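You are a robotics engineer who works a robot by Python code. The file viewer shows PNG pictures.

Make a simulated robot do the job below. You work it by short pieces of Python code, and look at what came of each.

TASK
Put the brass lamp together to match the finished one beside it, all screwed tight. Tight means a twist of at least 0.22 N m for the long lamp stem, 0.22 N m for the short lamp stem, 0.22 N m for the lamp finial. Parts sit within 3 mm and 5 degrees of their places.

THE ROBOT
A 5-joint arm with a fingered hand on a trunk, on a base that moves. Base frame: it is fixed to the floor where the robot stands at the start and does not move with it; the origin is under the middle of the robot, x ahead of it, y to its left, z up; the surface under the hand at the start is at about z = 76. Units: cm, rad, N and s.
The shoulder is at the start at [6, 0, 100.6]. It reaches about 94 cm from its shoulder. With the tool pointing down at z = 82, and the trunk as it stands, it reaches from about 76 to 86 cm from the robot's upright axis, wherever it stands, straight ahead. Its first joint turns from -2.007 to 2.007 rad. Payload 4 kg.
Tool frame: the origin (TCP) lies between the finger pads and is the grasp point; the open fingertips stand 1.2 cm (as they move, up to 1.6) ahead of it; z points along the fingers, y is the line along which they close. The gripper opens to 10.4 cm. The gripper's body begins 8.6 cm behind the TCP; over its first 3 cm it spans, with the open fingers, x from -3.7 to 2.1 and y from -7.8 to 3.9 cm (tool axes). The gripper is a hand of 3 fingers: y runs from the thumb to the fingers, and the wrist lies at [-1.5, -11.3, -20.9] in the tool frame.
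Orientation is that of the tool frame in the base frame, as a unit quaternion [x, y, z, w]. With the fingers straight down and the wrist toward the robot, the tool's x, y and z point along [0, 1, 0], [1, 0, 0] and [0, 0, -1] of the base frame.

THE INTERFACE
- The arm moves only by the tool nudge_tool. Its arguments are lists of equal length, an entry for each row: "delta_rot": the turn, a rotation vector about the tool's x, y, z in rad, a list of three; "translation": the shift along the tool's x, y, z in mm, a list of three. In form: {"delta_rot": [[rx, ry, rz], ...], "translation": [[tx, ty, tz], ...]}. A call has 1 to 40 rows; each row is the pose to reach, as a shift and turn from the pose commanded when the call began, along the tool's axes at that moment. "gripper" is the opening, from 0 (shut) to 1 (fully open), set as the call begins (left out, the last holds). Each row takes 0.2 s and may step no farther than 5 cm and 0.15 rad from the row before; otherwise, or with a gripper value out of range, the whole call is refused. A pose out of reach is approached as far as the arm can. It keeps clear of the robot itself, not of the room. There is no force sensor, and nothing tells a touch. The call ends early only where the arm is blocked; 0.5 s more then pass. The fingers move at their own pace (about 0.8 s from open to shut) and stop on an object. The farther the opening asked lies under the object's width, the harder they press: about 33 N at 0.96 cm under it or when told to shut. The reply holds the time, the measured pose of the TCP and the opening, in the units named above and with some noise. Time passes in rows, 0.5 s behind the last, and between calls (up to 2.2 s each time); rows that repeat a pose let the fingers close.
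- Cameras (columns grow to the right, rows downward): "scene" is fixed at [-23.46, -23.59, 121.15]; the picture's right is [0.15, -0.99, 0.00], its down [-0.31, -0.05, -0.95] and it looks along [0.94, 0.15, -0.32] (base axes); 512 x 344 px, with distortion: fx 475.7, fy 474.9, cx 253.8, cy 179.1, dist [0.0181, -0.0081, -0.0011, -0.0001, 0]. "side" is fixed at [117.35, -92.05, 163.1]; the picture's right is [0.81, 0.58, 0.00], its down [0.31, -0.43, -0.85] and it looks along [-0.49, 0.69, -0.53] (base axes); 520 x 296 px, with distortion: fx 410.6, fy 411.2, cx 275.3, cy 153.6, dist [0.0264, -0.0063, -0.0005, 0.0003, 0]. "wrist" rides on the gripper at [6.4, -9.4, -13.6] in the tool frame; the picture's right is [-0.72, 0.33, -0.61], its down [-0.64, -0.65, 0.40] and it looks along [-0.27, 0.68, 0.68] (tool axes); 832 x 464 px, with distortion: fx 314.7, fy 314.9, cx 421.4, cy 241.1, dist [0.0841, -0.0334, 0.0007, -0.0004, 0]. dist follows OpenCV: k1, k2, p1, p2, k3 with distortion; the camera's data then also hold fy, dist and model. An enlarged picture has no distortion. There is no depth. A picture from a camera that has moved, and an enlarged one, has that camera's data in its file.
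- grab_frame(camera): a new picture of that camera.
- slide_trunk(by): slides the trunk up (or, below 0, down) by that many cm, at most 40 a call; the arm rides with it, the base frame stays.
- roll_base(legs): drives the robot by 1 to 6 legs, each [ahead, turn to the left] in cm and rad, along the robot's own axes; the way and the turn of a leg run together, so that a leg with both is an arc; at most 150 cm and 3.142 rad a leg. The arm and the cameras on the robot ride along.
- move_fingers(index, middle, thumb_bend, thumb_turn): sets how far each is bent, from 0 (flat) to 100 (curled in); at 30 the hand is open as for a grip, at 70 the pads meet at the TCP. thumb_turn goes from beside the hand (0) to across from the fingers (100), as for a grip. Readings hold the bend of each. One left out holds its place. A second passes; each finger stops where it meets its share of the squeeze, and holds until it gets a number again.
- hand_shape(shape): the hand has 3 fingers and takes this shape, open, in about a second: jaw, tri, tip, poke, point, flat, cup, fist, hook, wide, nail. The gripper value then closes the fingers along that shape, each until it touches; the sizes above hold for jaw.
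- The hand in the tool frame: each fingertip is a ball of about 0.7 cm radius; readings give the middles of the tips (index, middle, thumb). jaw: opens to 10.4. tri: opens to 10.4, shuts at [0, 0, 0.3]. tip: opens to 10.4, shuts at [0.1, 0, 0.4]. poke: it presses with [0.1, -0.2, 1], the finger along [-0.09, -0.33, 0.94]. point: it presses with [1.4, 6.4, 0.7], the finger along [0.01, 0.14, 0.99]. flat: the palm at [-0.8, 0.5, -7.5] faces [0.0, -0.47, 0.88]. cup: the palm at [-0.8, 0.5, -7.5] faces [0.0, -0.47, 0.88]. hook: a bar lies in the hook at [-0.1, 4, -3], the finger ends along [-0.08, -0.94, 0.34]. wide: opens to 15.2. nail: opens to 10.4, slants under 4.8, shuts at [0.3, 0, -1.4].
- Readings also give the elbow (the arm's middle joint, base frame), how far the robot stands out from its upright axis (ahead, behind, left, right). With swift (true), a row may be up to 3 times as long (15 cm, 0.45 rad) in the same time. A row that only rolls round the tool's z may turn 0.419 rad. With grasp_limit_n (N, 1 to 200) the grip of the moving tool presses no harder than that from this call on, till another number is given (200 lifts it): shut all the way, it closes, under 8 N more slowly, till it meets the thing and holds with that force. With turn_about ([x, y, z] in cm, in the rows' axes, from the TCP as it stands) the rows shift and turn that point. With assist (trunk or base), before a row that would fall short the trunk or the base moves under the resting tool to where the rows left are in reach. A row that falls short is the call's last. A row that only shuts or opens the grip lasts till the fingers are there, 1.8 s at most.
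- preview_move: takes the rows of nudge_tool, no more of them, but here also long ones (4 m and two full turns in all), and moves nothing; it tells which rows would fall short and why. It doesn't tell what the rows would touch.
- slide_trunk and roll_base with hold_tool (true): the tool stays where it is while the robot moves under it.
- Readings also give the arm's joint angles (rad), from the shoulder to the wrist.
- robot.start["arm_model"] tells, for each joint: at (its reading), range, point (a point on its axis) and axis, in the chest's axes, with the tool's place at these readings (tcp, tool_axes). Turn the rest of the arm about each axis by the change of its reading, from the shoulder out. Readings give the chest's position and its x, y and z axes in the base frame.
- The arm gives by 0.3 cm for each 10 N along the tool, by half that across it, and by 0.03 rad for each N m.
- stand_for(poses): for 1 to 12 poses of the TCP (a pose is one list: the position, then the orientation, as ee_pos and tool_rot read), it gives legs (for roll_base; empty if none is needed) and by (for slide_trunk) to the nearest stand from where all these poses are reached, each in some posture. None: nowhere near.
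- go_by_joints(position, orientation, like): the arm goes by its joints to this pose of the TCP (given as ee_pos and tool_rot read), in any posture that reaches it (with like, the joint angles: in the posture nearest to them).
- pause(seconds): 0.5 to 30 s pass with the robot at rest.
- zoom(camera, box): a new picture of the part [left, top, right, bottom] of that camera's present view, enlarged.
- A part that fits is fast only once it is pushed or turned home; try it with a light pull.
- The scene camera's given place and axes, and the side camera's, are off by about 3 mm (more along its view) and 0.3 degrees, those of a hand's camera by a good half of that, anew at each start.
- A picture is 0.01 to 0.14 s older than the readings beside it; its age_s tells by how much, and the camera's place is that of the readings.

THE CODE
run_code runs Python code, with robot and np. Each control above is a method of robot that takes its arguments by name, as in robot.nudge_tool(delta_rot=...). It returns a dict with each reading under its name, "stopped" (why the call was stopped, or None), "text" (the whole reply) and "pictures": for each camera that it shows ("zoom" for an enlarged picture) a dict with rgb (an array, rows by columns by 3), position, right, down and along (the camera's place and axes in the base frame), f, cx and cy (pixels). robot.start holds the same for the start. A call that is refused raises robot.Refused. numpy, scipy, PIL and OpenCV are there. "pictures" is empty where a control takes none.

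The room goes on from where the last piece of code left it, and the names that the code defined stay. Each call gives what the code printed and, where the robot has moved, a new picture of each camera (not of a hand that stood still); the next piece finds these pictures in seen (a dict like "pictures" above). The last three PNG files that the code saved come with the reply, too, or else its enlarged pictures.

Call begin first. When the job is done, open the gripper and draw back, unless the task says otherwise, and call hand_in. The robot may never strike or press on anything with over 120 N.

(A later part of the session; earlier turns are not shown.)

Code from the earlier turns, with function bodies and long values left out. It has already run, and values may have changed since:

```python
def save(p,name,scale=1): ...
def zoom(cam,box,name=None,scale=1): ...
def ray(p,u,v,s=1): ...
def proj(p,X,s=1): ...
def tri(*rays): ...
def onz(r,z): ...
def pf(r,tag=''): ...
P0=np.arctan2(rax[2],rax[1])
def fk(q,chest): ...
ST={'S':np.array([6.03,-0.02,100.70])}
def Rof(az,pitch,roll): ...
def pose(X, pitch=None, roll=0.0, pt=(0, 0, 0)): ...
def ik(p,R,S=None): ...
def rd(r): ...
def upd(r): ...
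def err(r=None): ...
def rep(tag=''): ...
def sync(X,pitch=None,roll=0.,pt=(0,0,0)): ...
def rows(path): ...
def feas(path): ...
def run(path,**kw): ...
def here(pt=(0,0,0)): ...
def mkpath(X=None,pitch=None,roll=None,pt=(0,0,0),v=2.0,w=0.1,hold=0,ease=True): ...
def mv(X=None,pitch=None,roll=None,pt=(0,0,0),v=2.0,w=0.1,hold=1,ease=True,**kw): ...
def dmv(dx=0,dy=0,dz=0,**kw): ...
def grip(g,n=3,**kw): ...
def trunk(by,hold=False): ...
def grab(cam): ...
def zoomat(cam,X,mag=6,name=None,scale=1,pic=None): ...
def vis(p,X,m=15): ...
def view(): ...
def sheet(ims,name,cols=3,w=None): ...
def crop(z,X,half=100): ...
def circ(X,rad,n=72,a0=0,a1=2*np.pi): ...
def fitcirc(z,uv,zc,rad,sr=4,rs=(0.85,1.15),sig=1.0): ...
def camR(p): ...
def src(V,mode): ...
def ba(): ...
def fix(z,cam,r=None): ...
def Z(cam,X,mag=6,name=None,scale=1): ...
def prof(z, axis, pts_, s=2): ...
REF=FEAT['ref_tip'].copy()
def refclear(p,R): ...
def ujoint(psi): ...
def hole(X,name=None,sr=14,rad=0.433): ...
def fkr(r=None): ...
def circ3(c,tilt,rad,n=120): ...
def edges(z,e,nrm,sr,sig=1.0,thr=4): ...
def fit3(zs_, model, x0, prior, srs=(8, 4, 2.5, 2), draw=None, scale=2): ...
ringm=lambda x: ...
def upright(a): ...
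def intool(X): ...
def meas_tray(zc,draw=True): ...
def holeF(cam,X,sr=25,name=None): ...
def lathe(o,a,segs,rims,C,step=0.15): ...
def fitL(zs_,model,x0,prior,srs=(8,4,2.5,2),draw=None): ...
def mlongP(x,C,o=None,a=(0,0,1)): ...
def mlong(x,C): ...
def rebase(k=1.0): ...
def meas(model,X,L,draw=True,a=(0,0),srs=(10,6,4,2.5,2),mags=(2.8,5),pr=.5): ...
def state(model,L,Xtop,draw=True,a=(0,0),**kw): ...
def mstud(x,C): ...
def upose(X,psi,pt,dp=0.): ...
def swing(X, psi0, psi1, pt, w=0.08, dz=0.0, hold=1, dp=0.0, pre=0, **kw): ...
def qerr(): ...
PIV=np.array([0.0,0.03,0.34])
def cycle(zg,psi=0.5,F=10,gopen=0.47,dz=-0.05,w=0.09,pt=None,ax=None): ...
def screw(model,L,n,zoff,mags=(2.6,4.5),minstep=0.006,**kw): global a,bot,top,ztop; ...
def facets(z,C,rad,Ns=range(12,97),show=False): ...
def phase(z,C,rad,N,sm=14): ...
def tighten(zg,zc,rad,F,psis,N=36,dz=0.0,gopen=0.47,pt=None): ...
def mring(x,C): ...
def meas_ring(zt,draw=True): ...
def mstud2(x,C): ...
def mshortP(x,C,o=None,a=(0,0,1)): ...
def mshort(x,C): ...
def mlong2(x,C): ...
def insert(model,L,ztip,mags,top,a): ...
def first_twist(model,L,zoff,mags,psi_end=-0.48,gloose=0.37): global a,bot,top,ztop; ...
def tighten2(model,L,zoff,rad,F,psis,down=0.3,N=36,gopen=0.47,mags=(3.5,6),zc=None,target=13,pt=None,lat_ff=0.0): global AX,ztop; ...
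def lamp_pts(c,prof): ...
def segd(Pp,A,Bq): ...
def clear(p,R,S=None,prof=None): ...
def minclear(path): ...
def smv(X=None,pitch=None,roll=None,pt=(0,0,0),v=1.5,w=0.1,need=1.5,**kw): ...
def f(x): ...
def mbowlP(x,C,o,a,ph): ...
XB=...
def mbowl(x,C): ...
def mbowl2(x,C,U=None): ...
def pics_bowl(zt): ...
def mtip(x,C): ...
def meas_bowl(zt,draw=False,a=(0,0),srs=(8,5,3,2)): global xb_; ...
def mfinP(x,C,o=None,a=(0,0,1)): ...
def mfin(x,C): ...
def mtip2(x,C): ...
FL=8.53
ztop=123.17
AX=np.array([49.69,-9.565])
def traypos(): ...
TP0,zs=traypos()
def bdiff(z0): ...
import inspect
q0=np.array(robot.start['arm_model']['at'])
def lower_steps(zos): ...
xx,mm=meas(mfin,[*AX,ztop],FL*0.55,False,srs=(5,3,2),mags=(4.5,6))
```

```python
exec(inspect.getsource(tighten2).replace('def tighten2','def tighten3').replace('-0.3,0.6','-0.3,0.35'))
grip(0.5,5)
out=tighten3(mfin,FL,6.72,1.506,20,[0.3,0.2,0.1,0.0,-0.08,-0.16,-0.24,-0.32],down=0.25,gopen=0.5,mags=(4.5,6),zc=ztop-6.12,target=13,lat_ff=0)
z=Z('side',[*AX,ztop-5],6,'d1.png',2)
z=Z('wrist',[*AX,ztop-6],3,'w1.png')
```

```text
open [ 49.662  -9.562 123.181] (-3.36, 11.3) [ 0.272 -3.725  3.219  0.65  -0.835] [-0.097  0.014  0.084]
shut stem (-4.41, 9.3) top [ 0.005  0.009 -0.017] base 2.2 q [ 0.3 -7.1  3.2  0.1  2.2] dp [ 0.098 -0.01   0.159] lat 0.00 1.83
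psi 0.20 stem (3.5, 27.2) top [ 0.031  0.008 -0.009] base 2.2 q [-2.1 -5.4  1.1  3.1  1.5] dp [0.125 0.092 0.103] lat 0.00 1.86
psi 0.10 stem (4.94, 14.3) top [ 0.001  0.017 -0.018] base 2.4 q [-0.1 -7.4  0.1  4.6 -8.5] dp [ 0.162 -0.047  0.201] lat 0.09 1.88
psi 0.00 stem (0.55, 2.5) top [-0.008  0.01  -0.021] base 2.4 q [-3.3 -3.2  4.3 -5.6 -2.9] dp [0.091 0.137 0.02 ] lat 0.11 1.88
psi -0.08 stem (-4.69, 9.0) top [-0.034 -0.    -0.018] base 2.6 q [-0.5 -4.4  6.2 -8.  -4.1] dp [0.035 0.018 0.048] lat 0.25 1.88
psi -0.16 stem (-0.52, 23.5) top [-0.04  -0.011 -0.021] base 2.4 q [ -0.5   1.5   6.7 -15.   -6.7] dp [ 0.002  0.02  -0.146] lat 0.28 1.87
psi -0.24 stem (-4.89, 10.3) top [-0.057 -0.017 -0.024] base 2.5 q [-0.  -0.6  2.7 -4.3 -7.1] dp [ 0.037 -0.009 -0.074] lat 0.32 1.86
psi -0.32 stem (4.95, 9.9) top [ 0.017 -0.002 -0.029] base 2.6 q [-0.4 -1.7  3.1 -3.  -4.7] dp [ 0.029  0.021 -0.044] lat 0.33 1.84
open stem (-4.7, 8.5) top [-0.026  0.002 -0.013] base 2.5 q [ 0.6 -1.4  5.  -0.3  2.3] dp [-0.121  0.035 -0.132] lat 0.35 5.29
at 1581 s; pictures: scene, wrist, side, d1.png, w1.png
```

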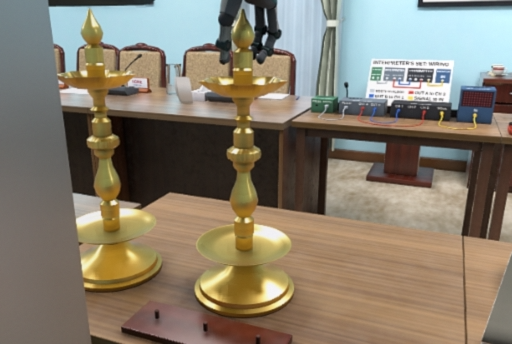

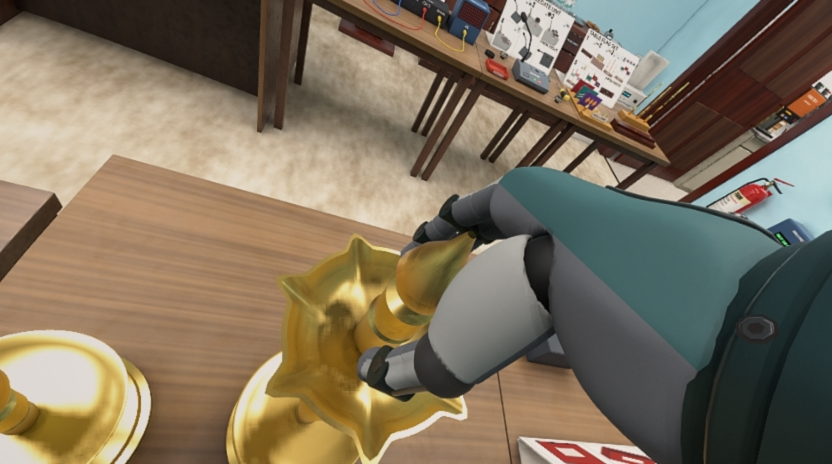

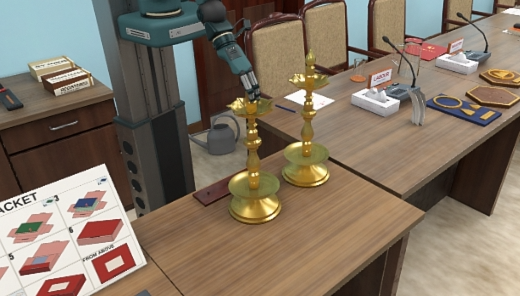

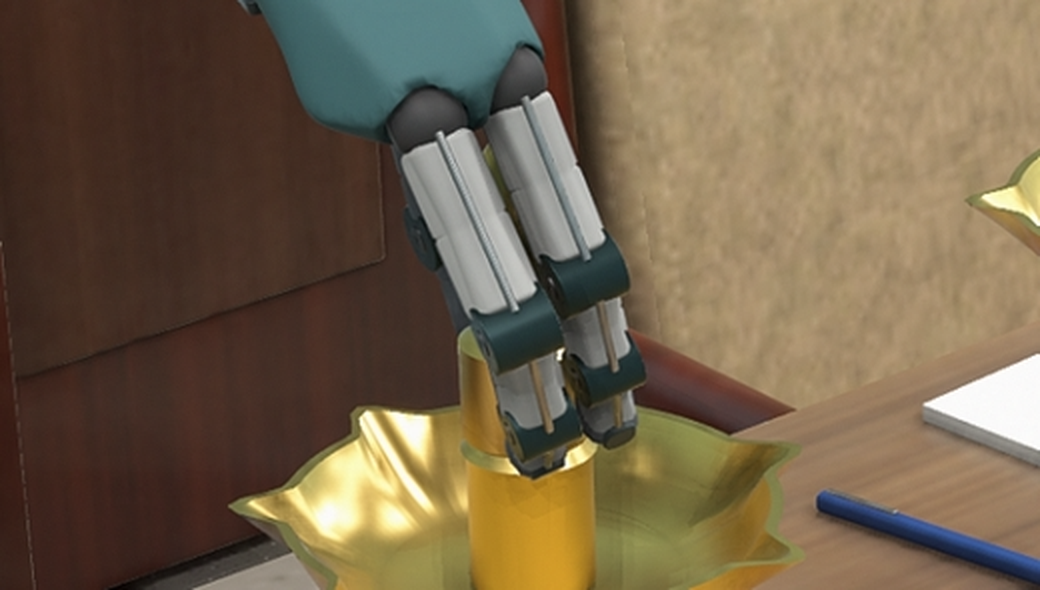

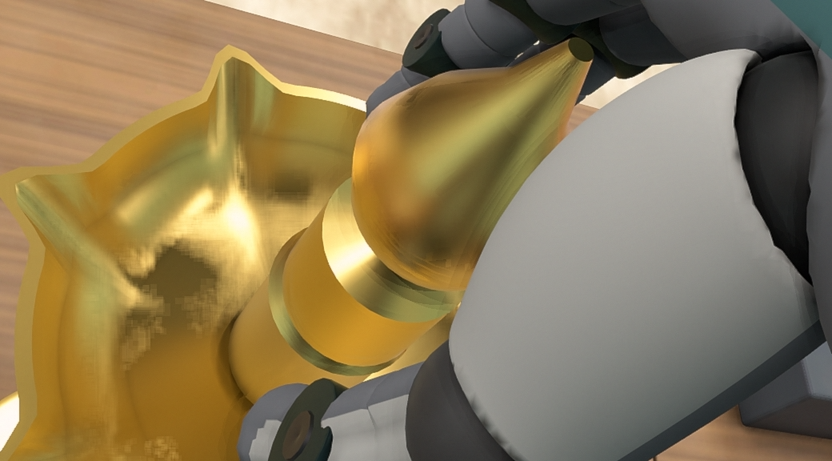

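```python
print(meas_bowl(114.62))
print(TP0)
```

```text
fit [ 49.695  -9.496 114.643  -0.001  -0.004  -0.712  -0.007   0.162  -0.095] 0.3 bot [ 49.699  -9.482 110.693] off [0.009 0.083]
(array([ 49.699,  -9.482, 110.693]), array([-0.001, -0.004,  1.   ]))
[49.59  -9.423 85.082  0.003 -0.004  8.196]
at 1581 s; pictures: 2302_zoom.png, 2304_zoom.png, 2306_zoom.png
```

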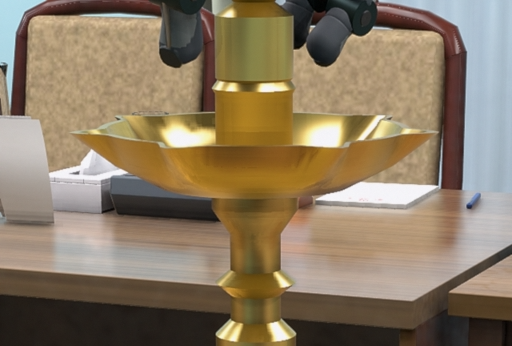

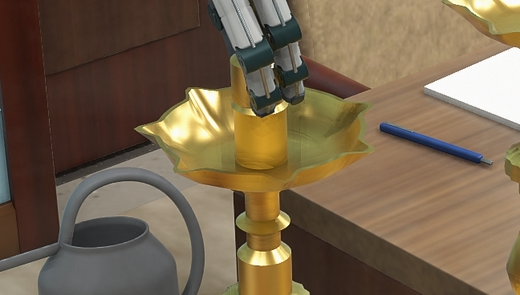

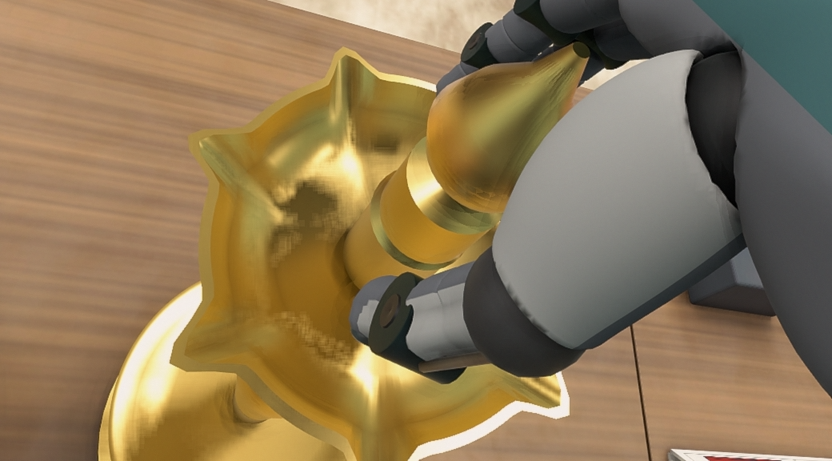

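```python
def bowlph():
    x,m,n=fitL([Z('side',[*AX,111.6],5)],lambda x,C:mbowlP(XB,C,np.array([x[0],x[1],x[2]]),[0,0,1],x[3]),[*BP[:3],BP[3]],[.2,.2,.05,.1],srs=(6,4,2.5,2),draw=None)
    BP[3]=x[3]; return round(float(np.degrees(x[3]+2*np.pi/7-0.228)),2)
BP=[49.695,-9.496,114.643,-0.712]
print('bowl vs ref deg',[bowlph() for i in range(3)])
def fph(): return tuple(float(v) for v in phase(Z('wrist',[*AX,ztop-6.12],6),[*AX,ztop-6.12],1.506,36))
ET=np.array([0.21,0.978,0]); 
grip(0.5,2)
swing([*AX,ztop-6.72],ST['psi'],0.3,PIV,w=0.13,hold=3,pre=2,gripper=0.5)
FX0,_=meas(mfin,[*AX,ztop],FL*0.55,False,srs=(5,3,2),mags=(4.5,6)); FD0=fkr()[0]-ST['p']
print('open',FX0[:3],fph(),fph(),qerr()*1000,FD0,bowlph())
def flook(tag):
    x,m=meas(mfin,[*AX,ztop],FL*0.55,False,srs=(7,4,2.5,2),mags=(4.5,6)); _,bd=bdiff(None); q=qerr()*1000; b=bowlph()
    print(tag,'fin',fph(),'bowl',b,'top',x[:3]-FX0[:3],'base',bd,'q',np.round(q,1),'dp',fkr()[0]-ST['p']-FD0,'lat %.2f'%LAT[0],ST['r']['opening']); return x,q,bd,b
LAT=[0.0]
def FXp(down): return np.array([*AX,ztop-6.72-down])+LAT[0]*ET
def fsteps(psis,downs,bstop=-8,target=16):
    for p_,dn in zip(psis,downs):
        swing(FXp(dn),ST['psi'],p_,PIV,w=0.04,hold=0)
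        x,q,bd,b=flook('psi %.2f'%p_)
        if np.linalg.norm((x-FX0)[:2])>0.25 or bd>25: print('lamp moves'); return
        if b<bstop: print('bowl turns'); return
        if q[4]<-target: print('target'); return
        LAT[0]=float(np.clip(LAT[0]-0.8*(q[0]-0.5)*1e-3*44,-0.3,0.45))
grip(0.0,6,grasp_limit_n=30)
flook('shut')
fsteps([0.22,0.15,0.08,0.01],[0.15,0.2,0.25,0.3],bstop=-5)
z=Z('wrist',[*AX,ztop-6],3,'w1.png')
z=Z('scene',[*AX,ztop-6],6,'s1.png')
```

```text
bowl vs ref deg [-2.26, -2.25, -2.25]
open [ 49.662  -9.555 123.185] (-4.6, 10.6) (-4.58, 10.3) [ 0.272 -3.205  6.842 -3.495 -0.835] [-0.213  0.039  0.013] -2.26
shut fin (4.29, 10.7) bowl -2.37 top [-0.001  0.004 -0.02 ] base 2.6 q [-0.7 -2.2  4.8 -5.5 -0.8] dp [0.13  0.017 0.032] lat 0.00 2.02
psi 0.22 fin (2.53, 42.8) bowl -2.33 top [ 0.013 -0.009 -0.019] base 2.6 q [-1.9 -4.1  5.7 -6.4 -4.1] dp [0.158 0.052 0.102] lat 0.00 1.89
psi 0.15 fin (-2.23, 10.1) bowl -2.59 top [ 0.018 -0.001 -0.02 ] base 2.6 q [-0.8 -5.5  5.  -3.5 -6.6] dp [ 0.152 -0.003  0.147] lat 0.08 1.86
psi 0.08 fin (2.85, 7.0) bowl -2.9 top [ 0.005  0.    -0.019] base 2.5 q [-0.4 -7.3  6.  -0.8 -7.6] dp [ 0.083 -0.008  0.171] lat 0.13 1.91
psi 0.01 fin (-0.55, 2.3) bowl -3.25 top [-0.     0.002 -0.021] base 2.6 q [ -3.1  -4.5   7.7 -10.8  -6.3] dp [0.156 0.105 0.112] lat 0.16 1.95
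at 1593 s; pictures: scene, wrist, side, w1.png, s1.png
```

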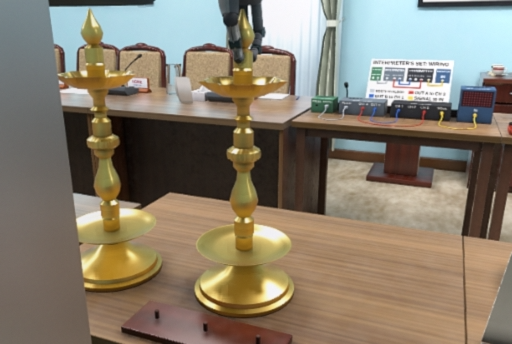

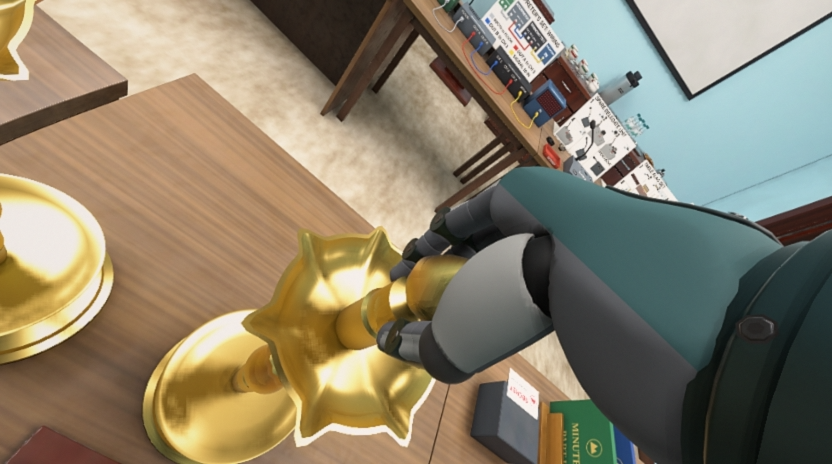

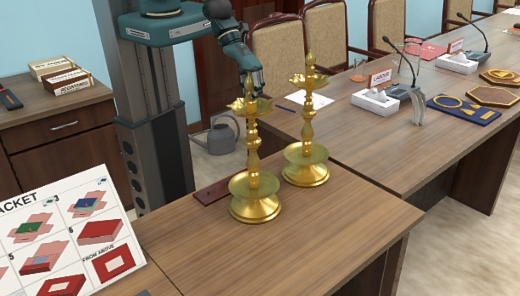

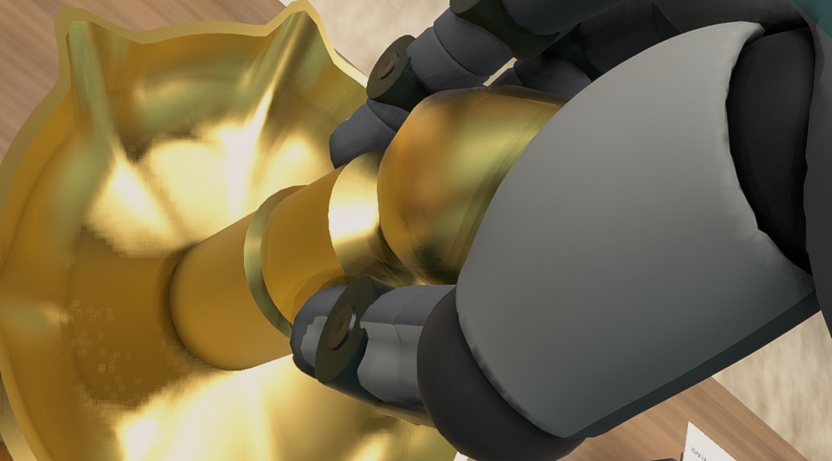

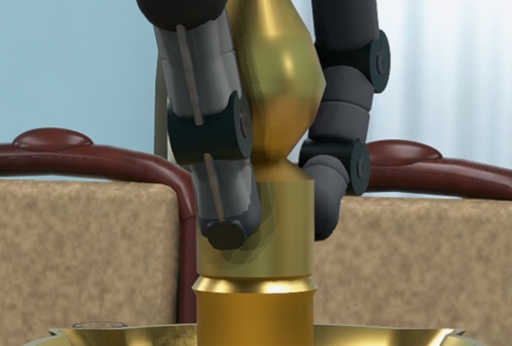

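```python
print(ST['r']['fingertips'],ST['r']['bend'])
fsteps([-0.09,-0.19,-0.29],[0.3,0.33,0.36],bstop=-4.6)
print(ST['r']['fingertips'],ST['r']['bend'])
z=Z('scene',[*AX,ztop-6],6,'s1.png')
grip(0.5,4); flook('open')
swing([*AX,ztop-6.72],ST['psi'],0.3,PIV,w=0.13,hold=3,pre=1,gripper=0.5); LAT[0]=0
flook('back'); print(fph(),fph())
```

```text
[[0.97, 1.56, 0.3], [-0.97, 1.67, 0.31], [-0.24, -1.76, 0.14]] [64.0, 63.0, 62.0, 100.0]
psi -0.09 fin (3.17, 13.4) bowl -3.54 top [-0.013 -0.003 -0.029] base 2.8 q [ -1.5  -2.9   7.2 -12.8  -7.6] dp [0.163 0.023 0.079] lat 0.29 1.94
psi -0.19 fin (0.31, 25.0) bowl -3.89 top [-0.006  0.01  -0.032] base 2.8 q [ -1.5  -4.7   5.6  -7.6 -13.6] dp [0.167 0.007 0.134] lat 0.36 1.98
psi -0.29 fin (-4.87, 30.9) bowl -4.29 top [-0.181 -0.028 -0.046] base 2.9 q [ -1.8  -3.8   6.8  -9.3 -12. ] dp [0.118 0.042 0.09 ] lat 0.43 1.97
[[0.97, 1.56, 0.3], [-1.04, 1.82, 0.3], [-0.11, -1.8, 0.22]] [64.0, 62.0, 62.0, 100.0]
open fin (-0.86, 10.9) bowl -3.94 top [-0.097 -0.018 -0.003] base 3.1 q [-1.8 -1.2  3.6 -5.8  2. ] dp [0.19  0.063 0.034] lat 0.45 5.2
back fin (-0.97, 10.0) bowl -5.13 top [-0.002  0.002 -0.002] base 2.9 q [ 0.3  2.4  2.8 -6.1  0.2] dp [ 0.131 -0.025 -0.113] lat 0.00 5.2
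(-0.91, 10.2) (-0.95, 9.8)
at 1601 s; pictures: scene, wrist, side, s1.png
```

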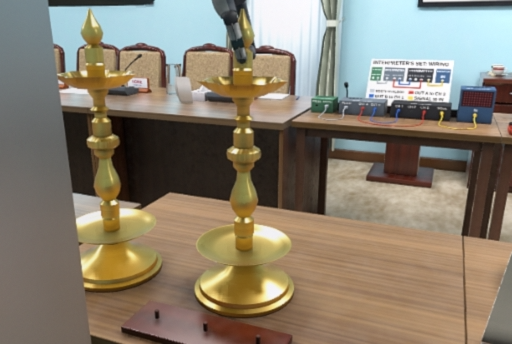

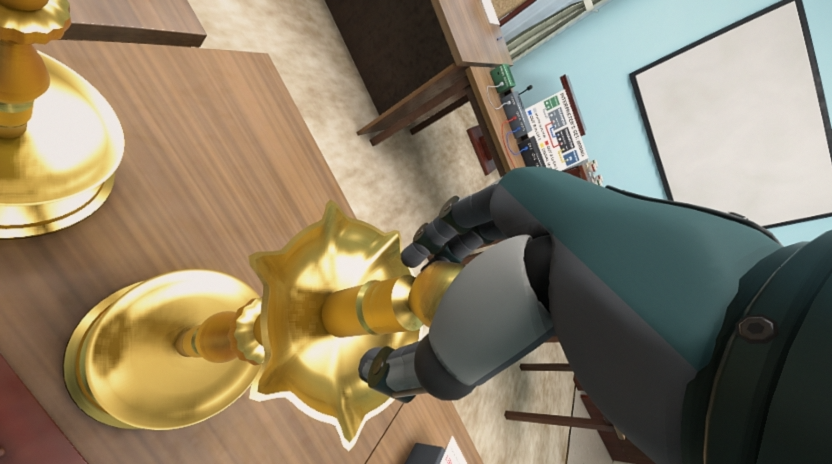

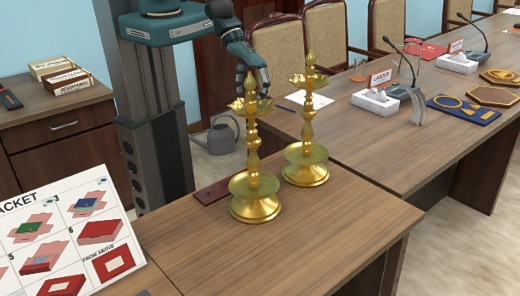

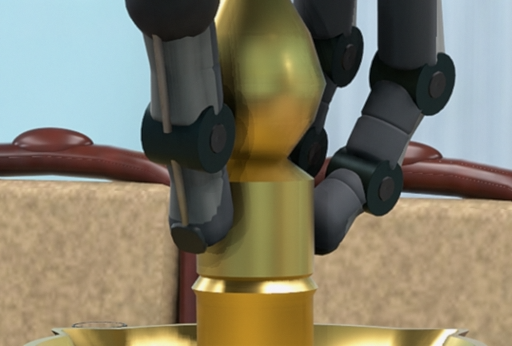

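```python
swing([*AX,ztop-6.5],ST['psi'],0.0,PIV,w=0.1,hold=1,gripper=0.7)
print(ST['r']['opening'])
po,pi_,ro=upose([*AX,ztop+4.5],0.0,PIV)
mv([*AX,ztop+4.5],pi_,ro,pt=PIV,v=1.0,hold=2); rep()
xx,mm=meas(mfin,[*AX,ztop],FL*0.55,False,srs=(5,3,2),mags=(4.5,6)); print(xx[:5],bowlph(),traypos()[0])
z=Z('side',[*AX,ztop-3],4,'d1.png',2)
```

```text
7.58
 t 1606.5 pos [49.79, -9.46, 127.95] dp [ 0.129  0.098 -0.06 ] dr [-0.     0.     0.001] open 7.58 q [0.248, 0.127, 2.332, 0.038, 0.0] stop None
[ 49.65   -9.547 123.173   0.001  -0.003] -3.91 [49.568 -9.402 85.082  0.003 -0.004  8.198]
at 1607 s; pictures: scene, wrist, side, d1.png
```

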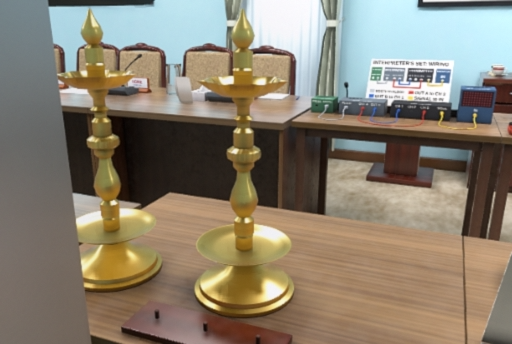

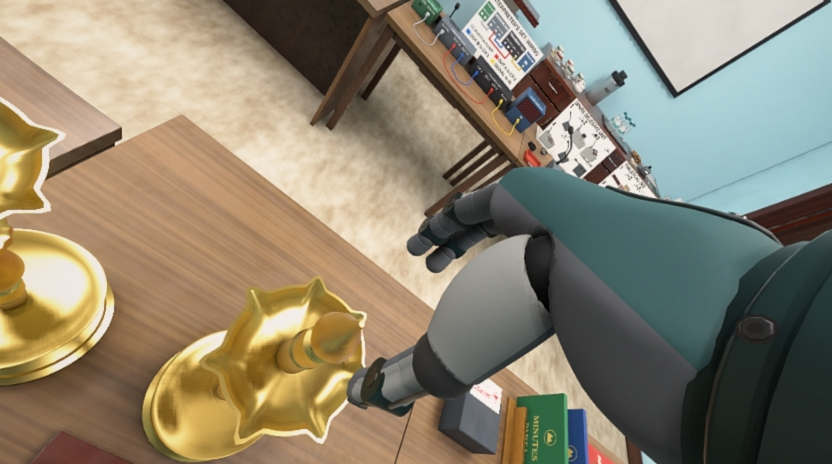

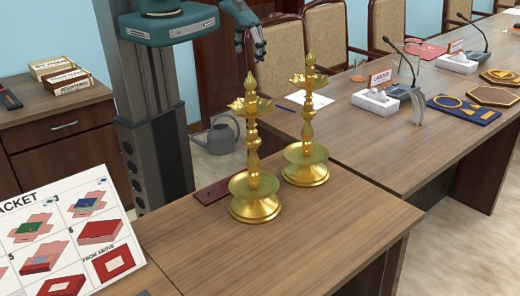

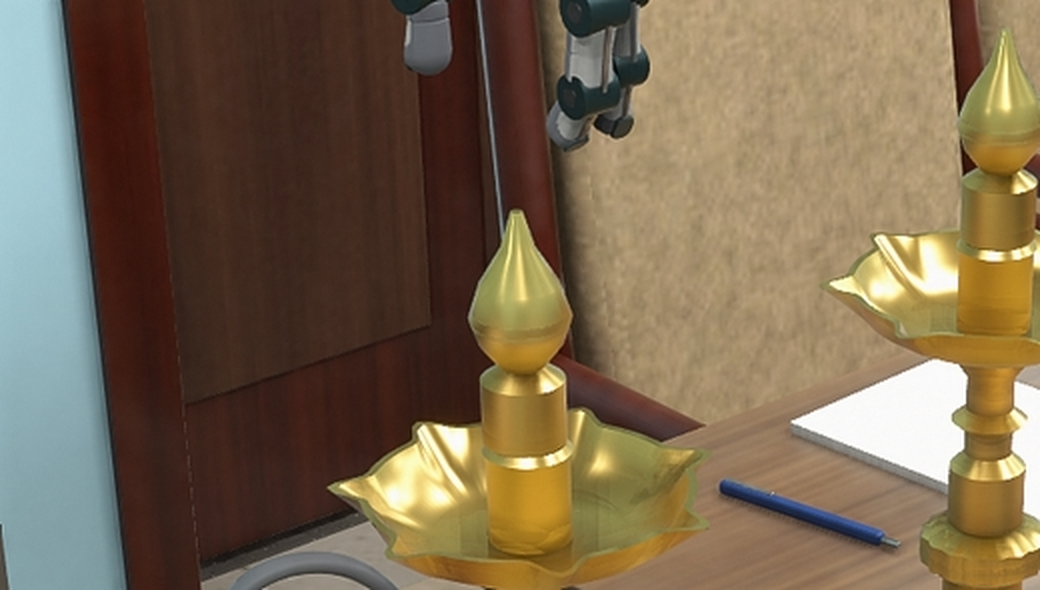

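```python
smv([50,-16,130],P0,0)
smv([48,-29,128],P0,0,gripper=1.0); robot.pause(seconds=2); rep()
from PIL import Image
def side_by_side(cam,zs,mag,name):
    ims=[]
    for zc in zs:
        row=[Z(cam,[*P,zc],mag)['rgb'] for P in (REF[:2],AX)]
        h=min(r.shape[0] for r in row); w=min(r.shape[1] for r in row)
        ims.append(np.hstack([r[:h,w//6:w-w//6] for r in row]))
    w=min(i.shape[1] for i in ims)
    Image.fromarray(np.vstack([i[:,:w] for i in ims]).astype(np.uint8)).save(name)
side_by_side('scene',[116,101,85],3.2,'c1.png')
side_by_side('side',[116,101,85],4,'c2.png')
print(meas(mfin,[*AX,ztop],FL*0.55,False,srs=(5,3,2),mags=(2.5,6))[0][:5])
```

```text
clear ours wrist 22.0
clear ours wrist 24.3
 t 1611.3 pos [47.83, -28.9, 127.97] dp [-0.17  0.1  -0.03] dr [-0.001 -0.003 -0.001] open 9.88 q [0.635, 0.278, 2.126, 0.089, -0.002] stop None
[ 49.642  -9.534 123.178   0.001  -0.004]
at 1613 s; pictures: scene, wrist, side, c1.png, c2.png
```

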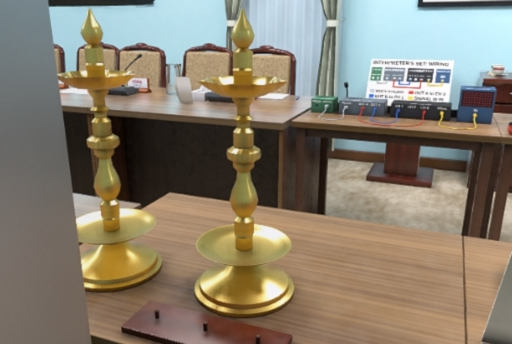

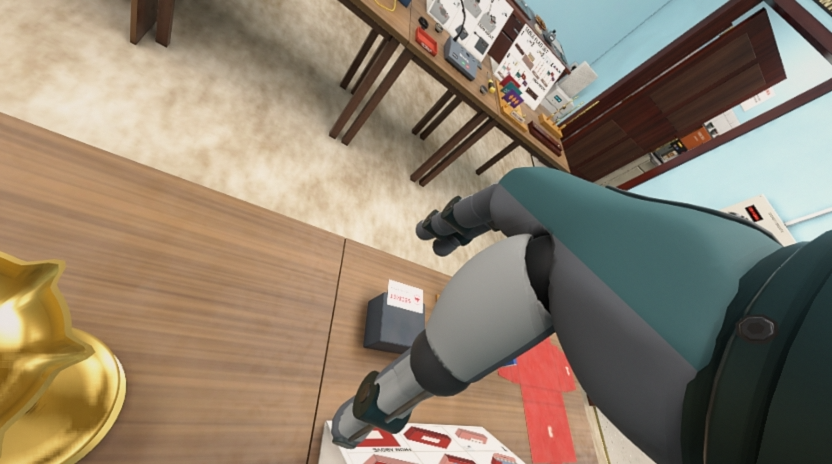

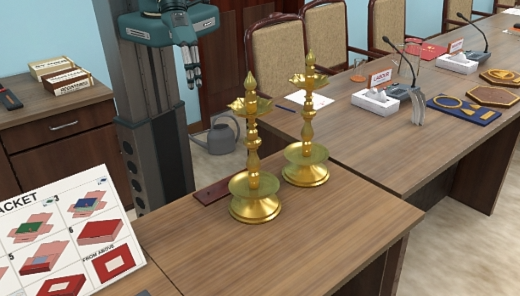

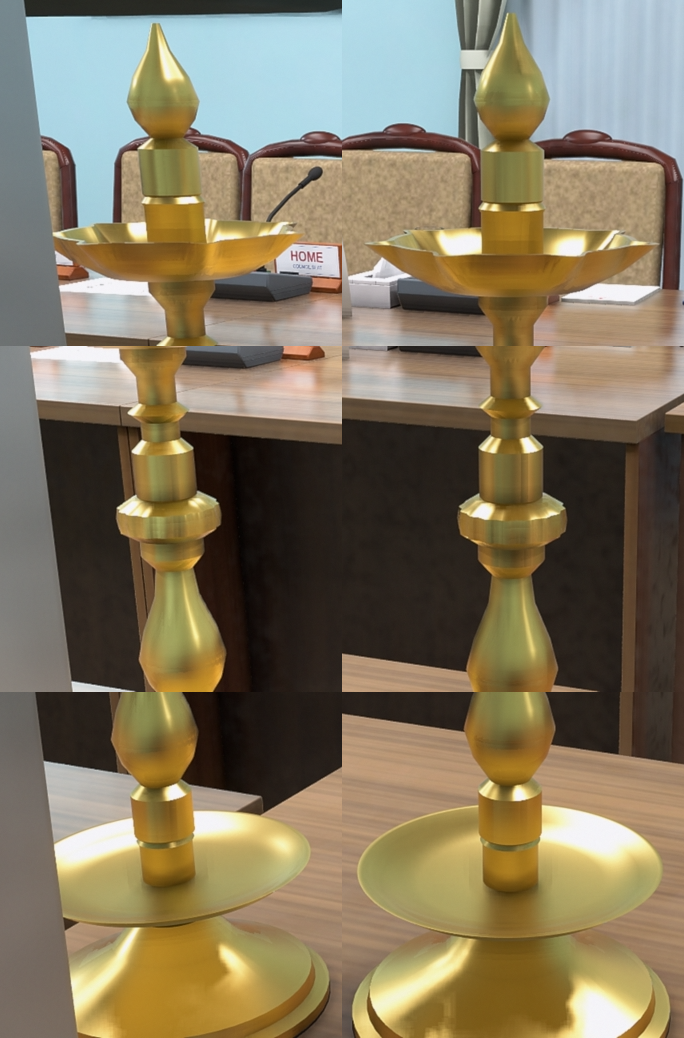

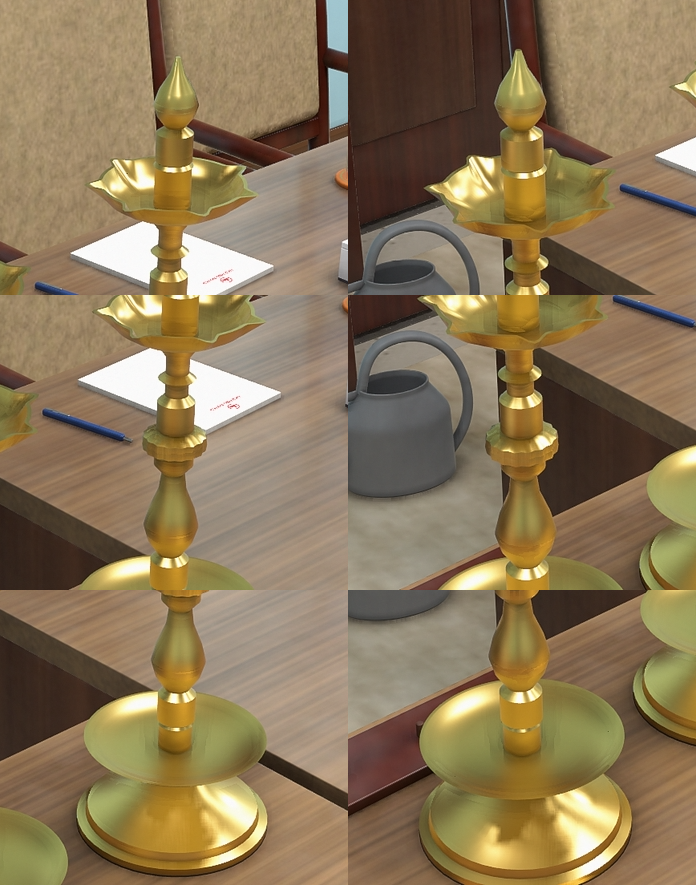

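```python
for nm,P in (('ours',AX),('model',REF[:2])):
    pics=[Z('scene',[*P,119],5),Z('side',[*P,119],6)]
    xx,mm,nn=fitL(pics,mfin,[*P,123.2,0,0],[.6,.6,.4,.03,.03],srs=(14,8,4,2.5,2),draw=None)
    print(nm,xx,round(mm,2),nn)
```

```text
ours [ 49.659  -9.543 123.169   0.001  -0.003] 0.25 184
model [ 53.231  16.414 123.364  -0.002  -0.006] 0.27 178
at 1613 s; pictures: 2517_zoom.png, 2519_zoom.png, 2521_zoom.png
```

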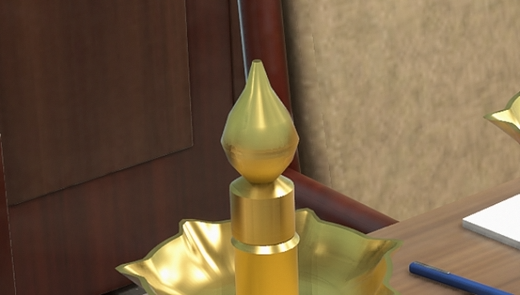

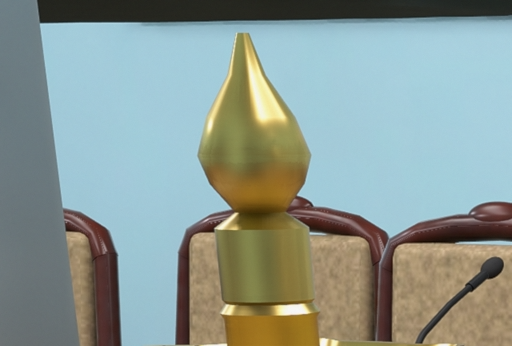

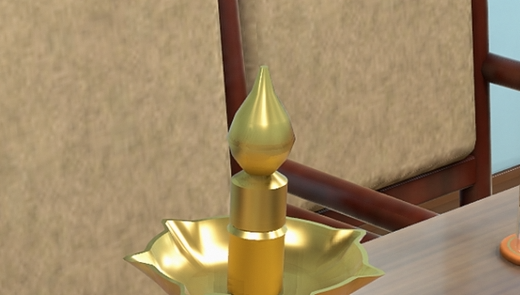

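```python
for nm,P in (('ours',AX),('model',REF[:2])):
    pics=[Z('scene',[*P,82],4),Z('side',[*P,82],5)]
    xx,mm,nn=fit3(pics,ringm,[*P,85.15,0,0,8.2],[.8,.8,.3,.05,.05,.02],srs=(10,5,2.5,2))
    print(nm,xx,round(mm,2),nn)
```

```text
ours [49.57  -9.402 85.08   0.003 -0.004  8.196] 0.23 212
model [53.185 16.548 85.152  0.     0.001  8.208] 0.21 184
at 1613 s; pictures: 2525_zoom.png, 2527_zoom.png, 2529_zoom.png
```

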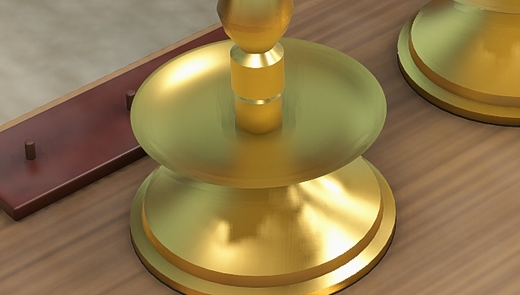

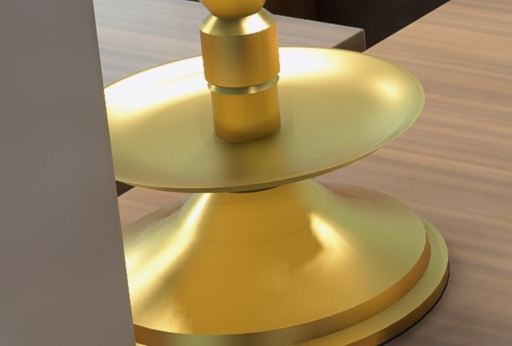

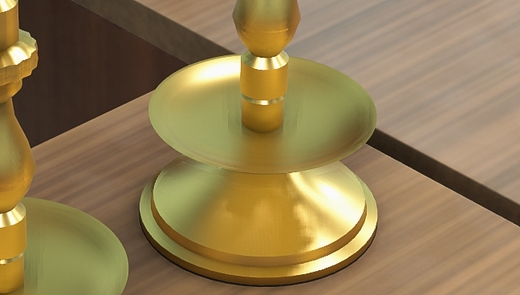

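Request:
hand_in()

```text
Handed in.
```

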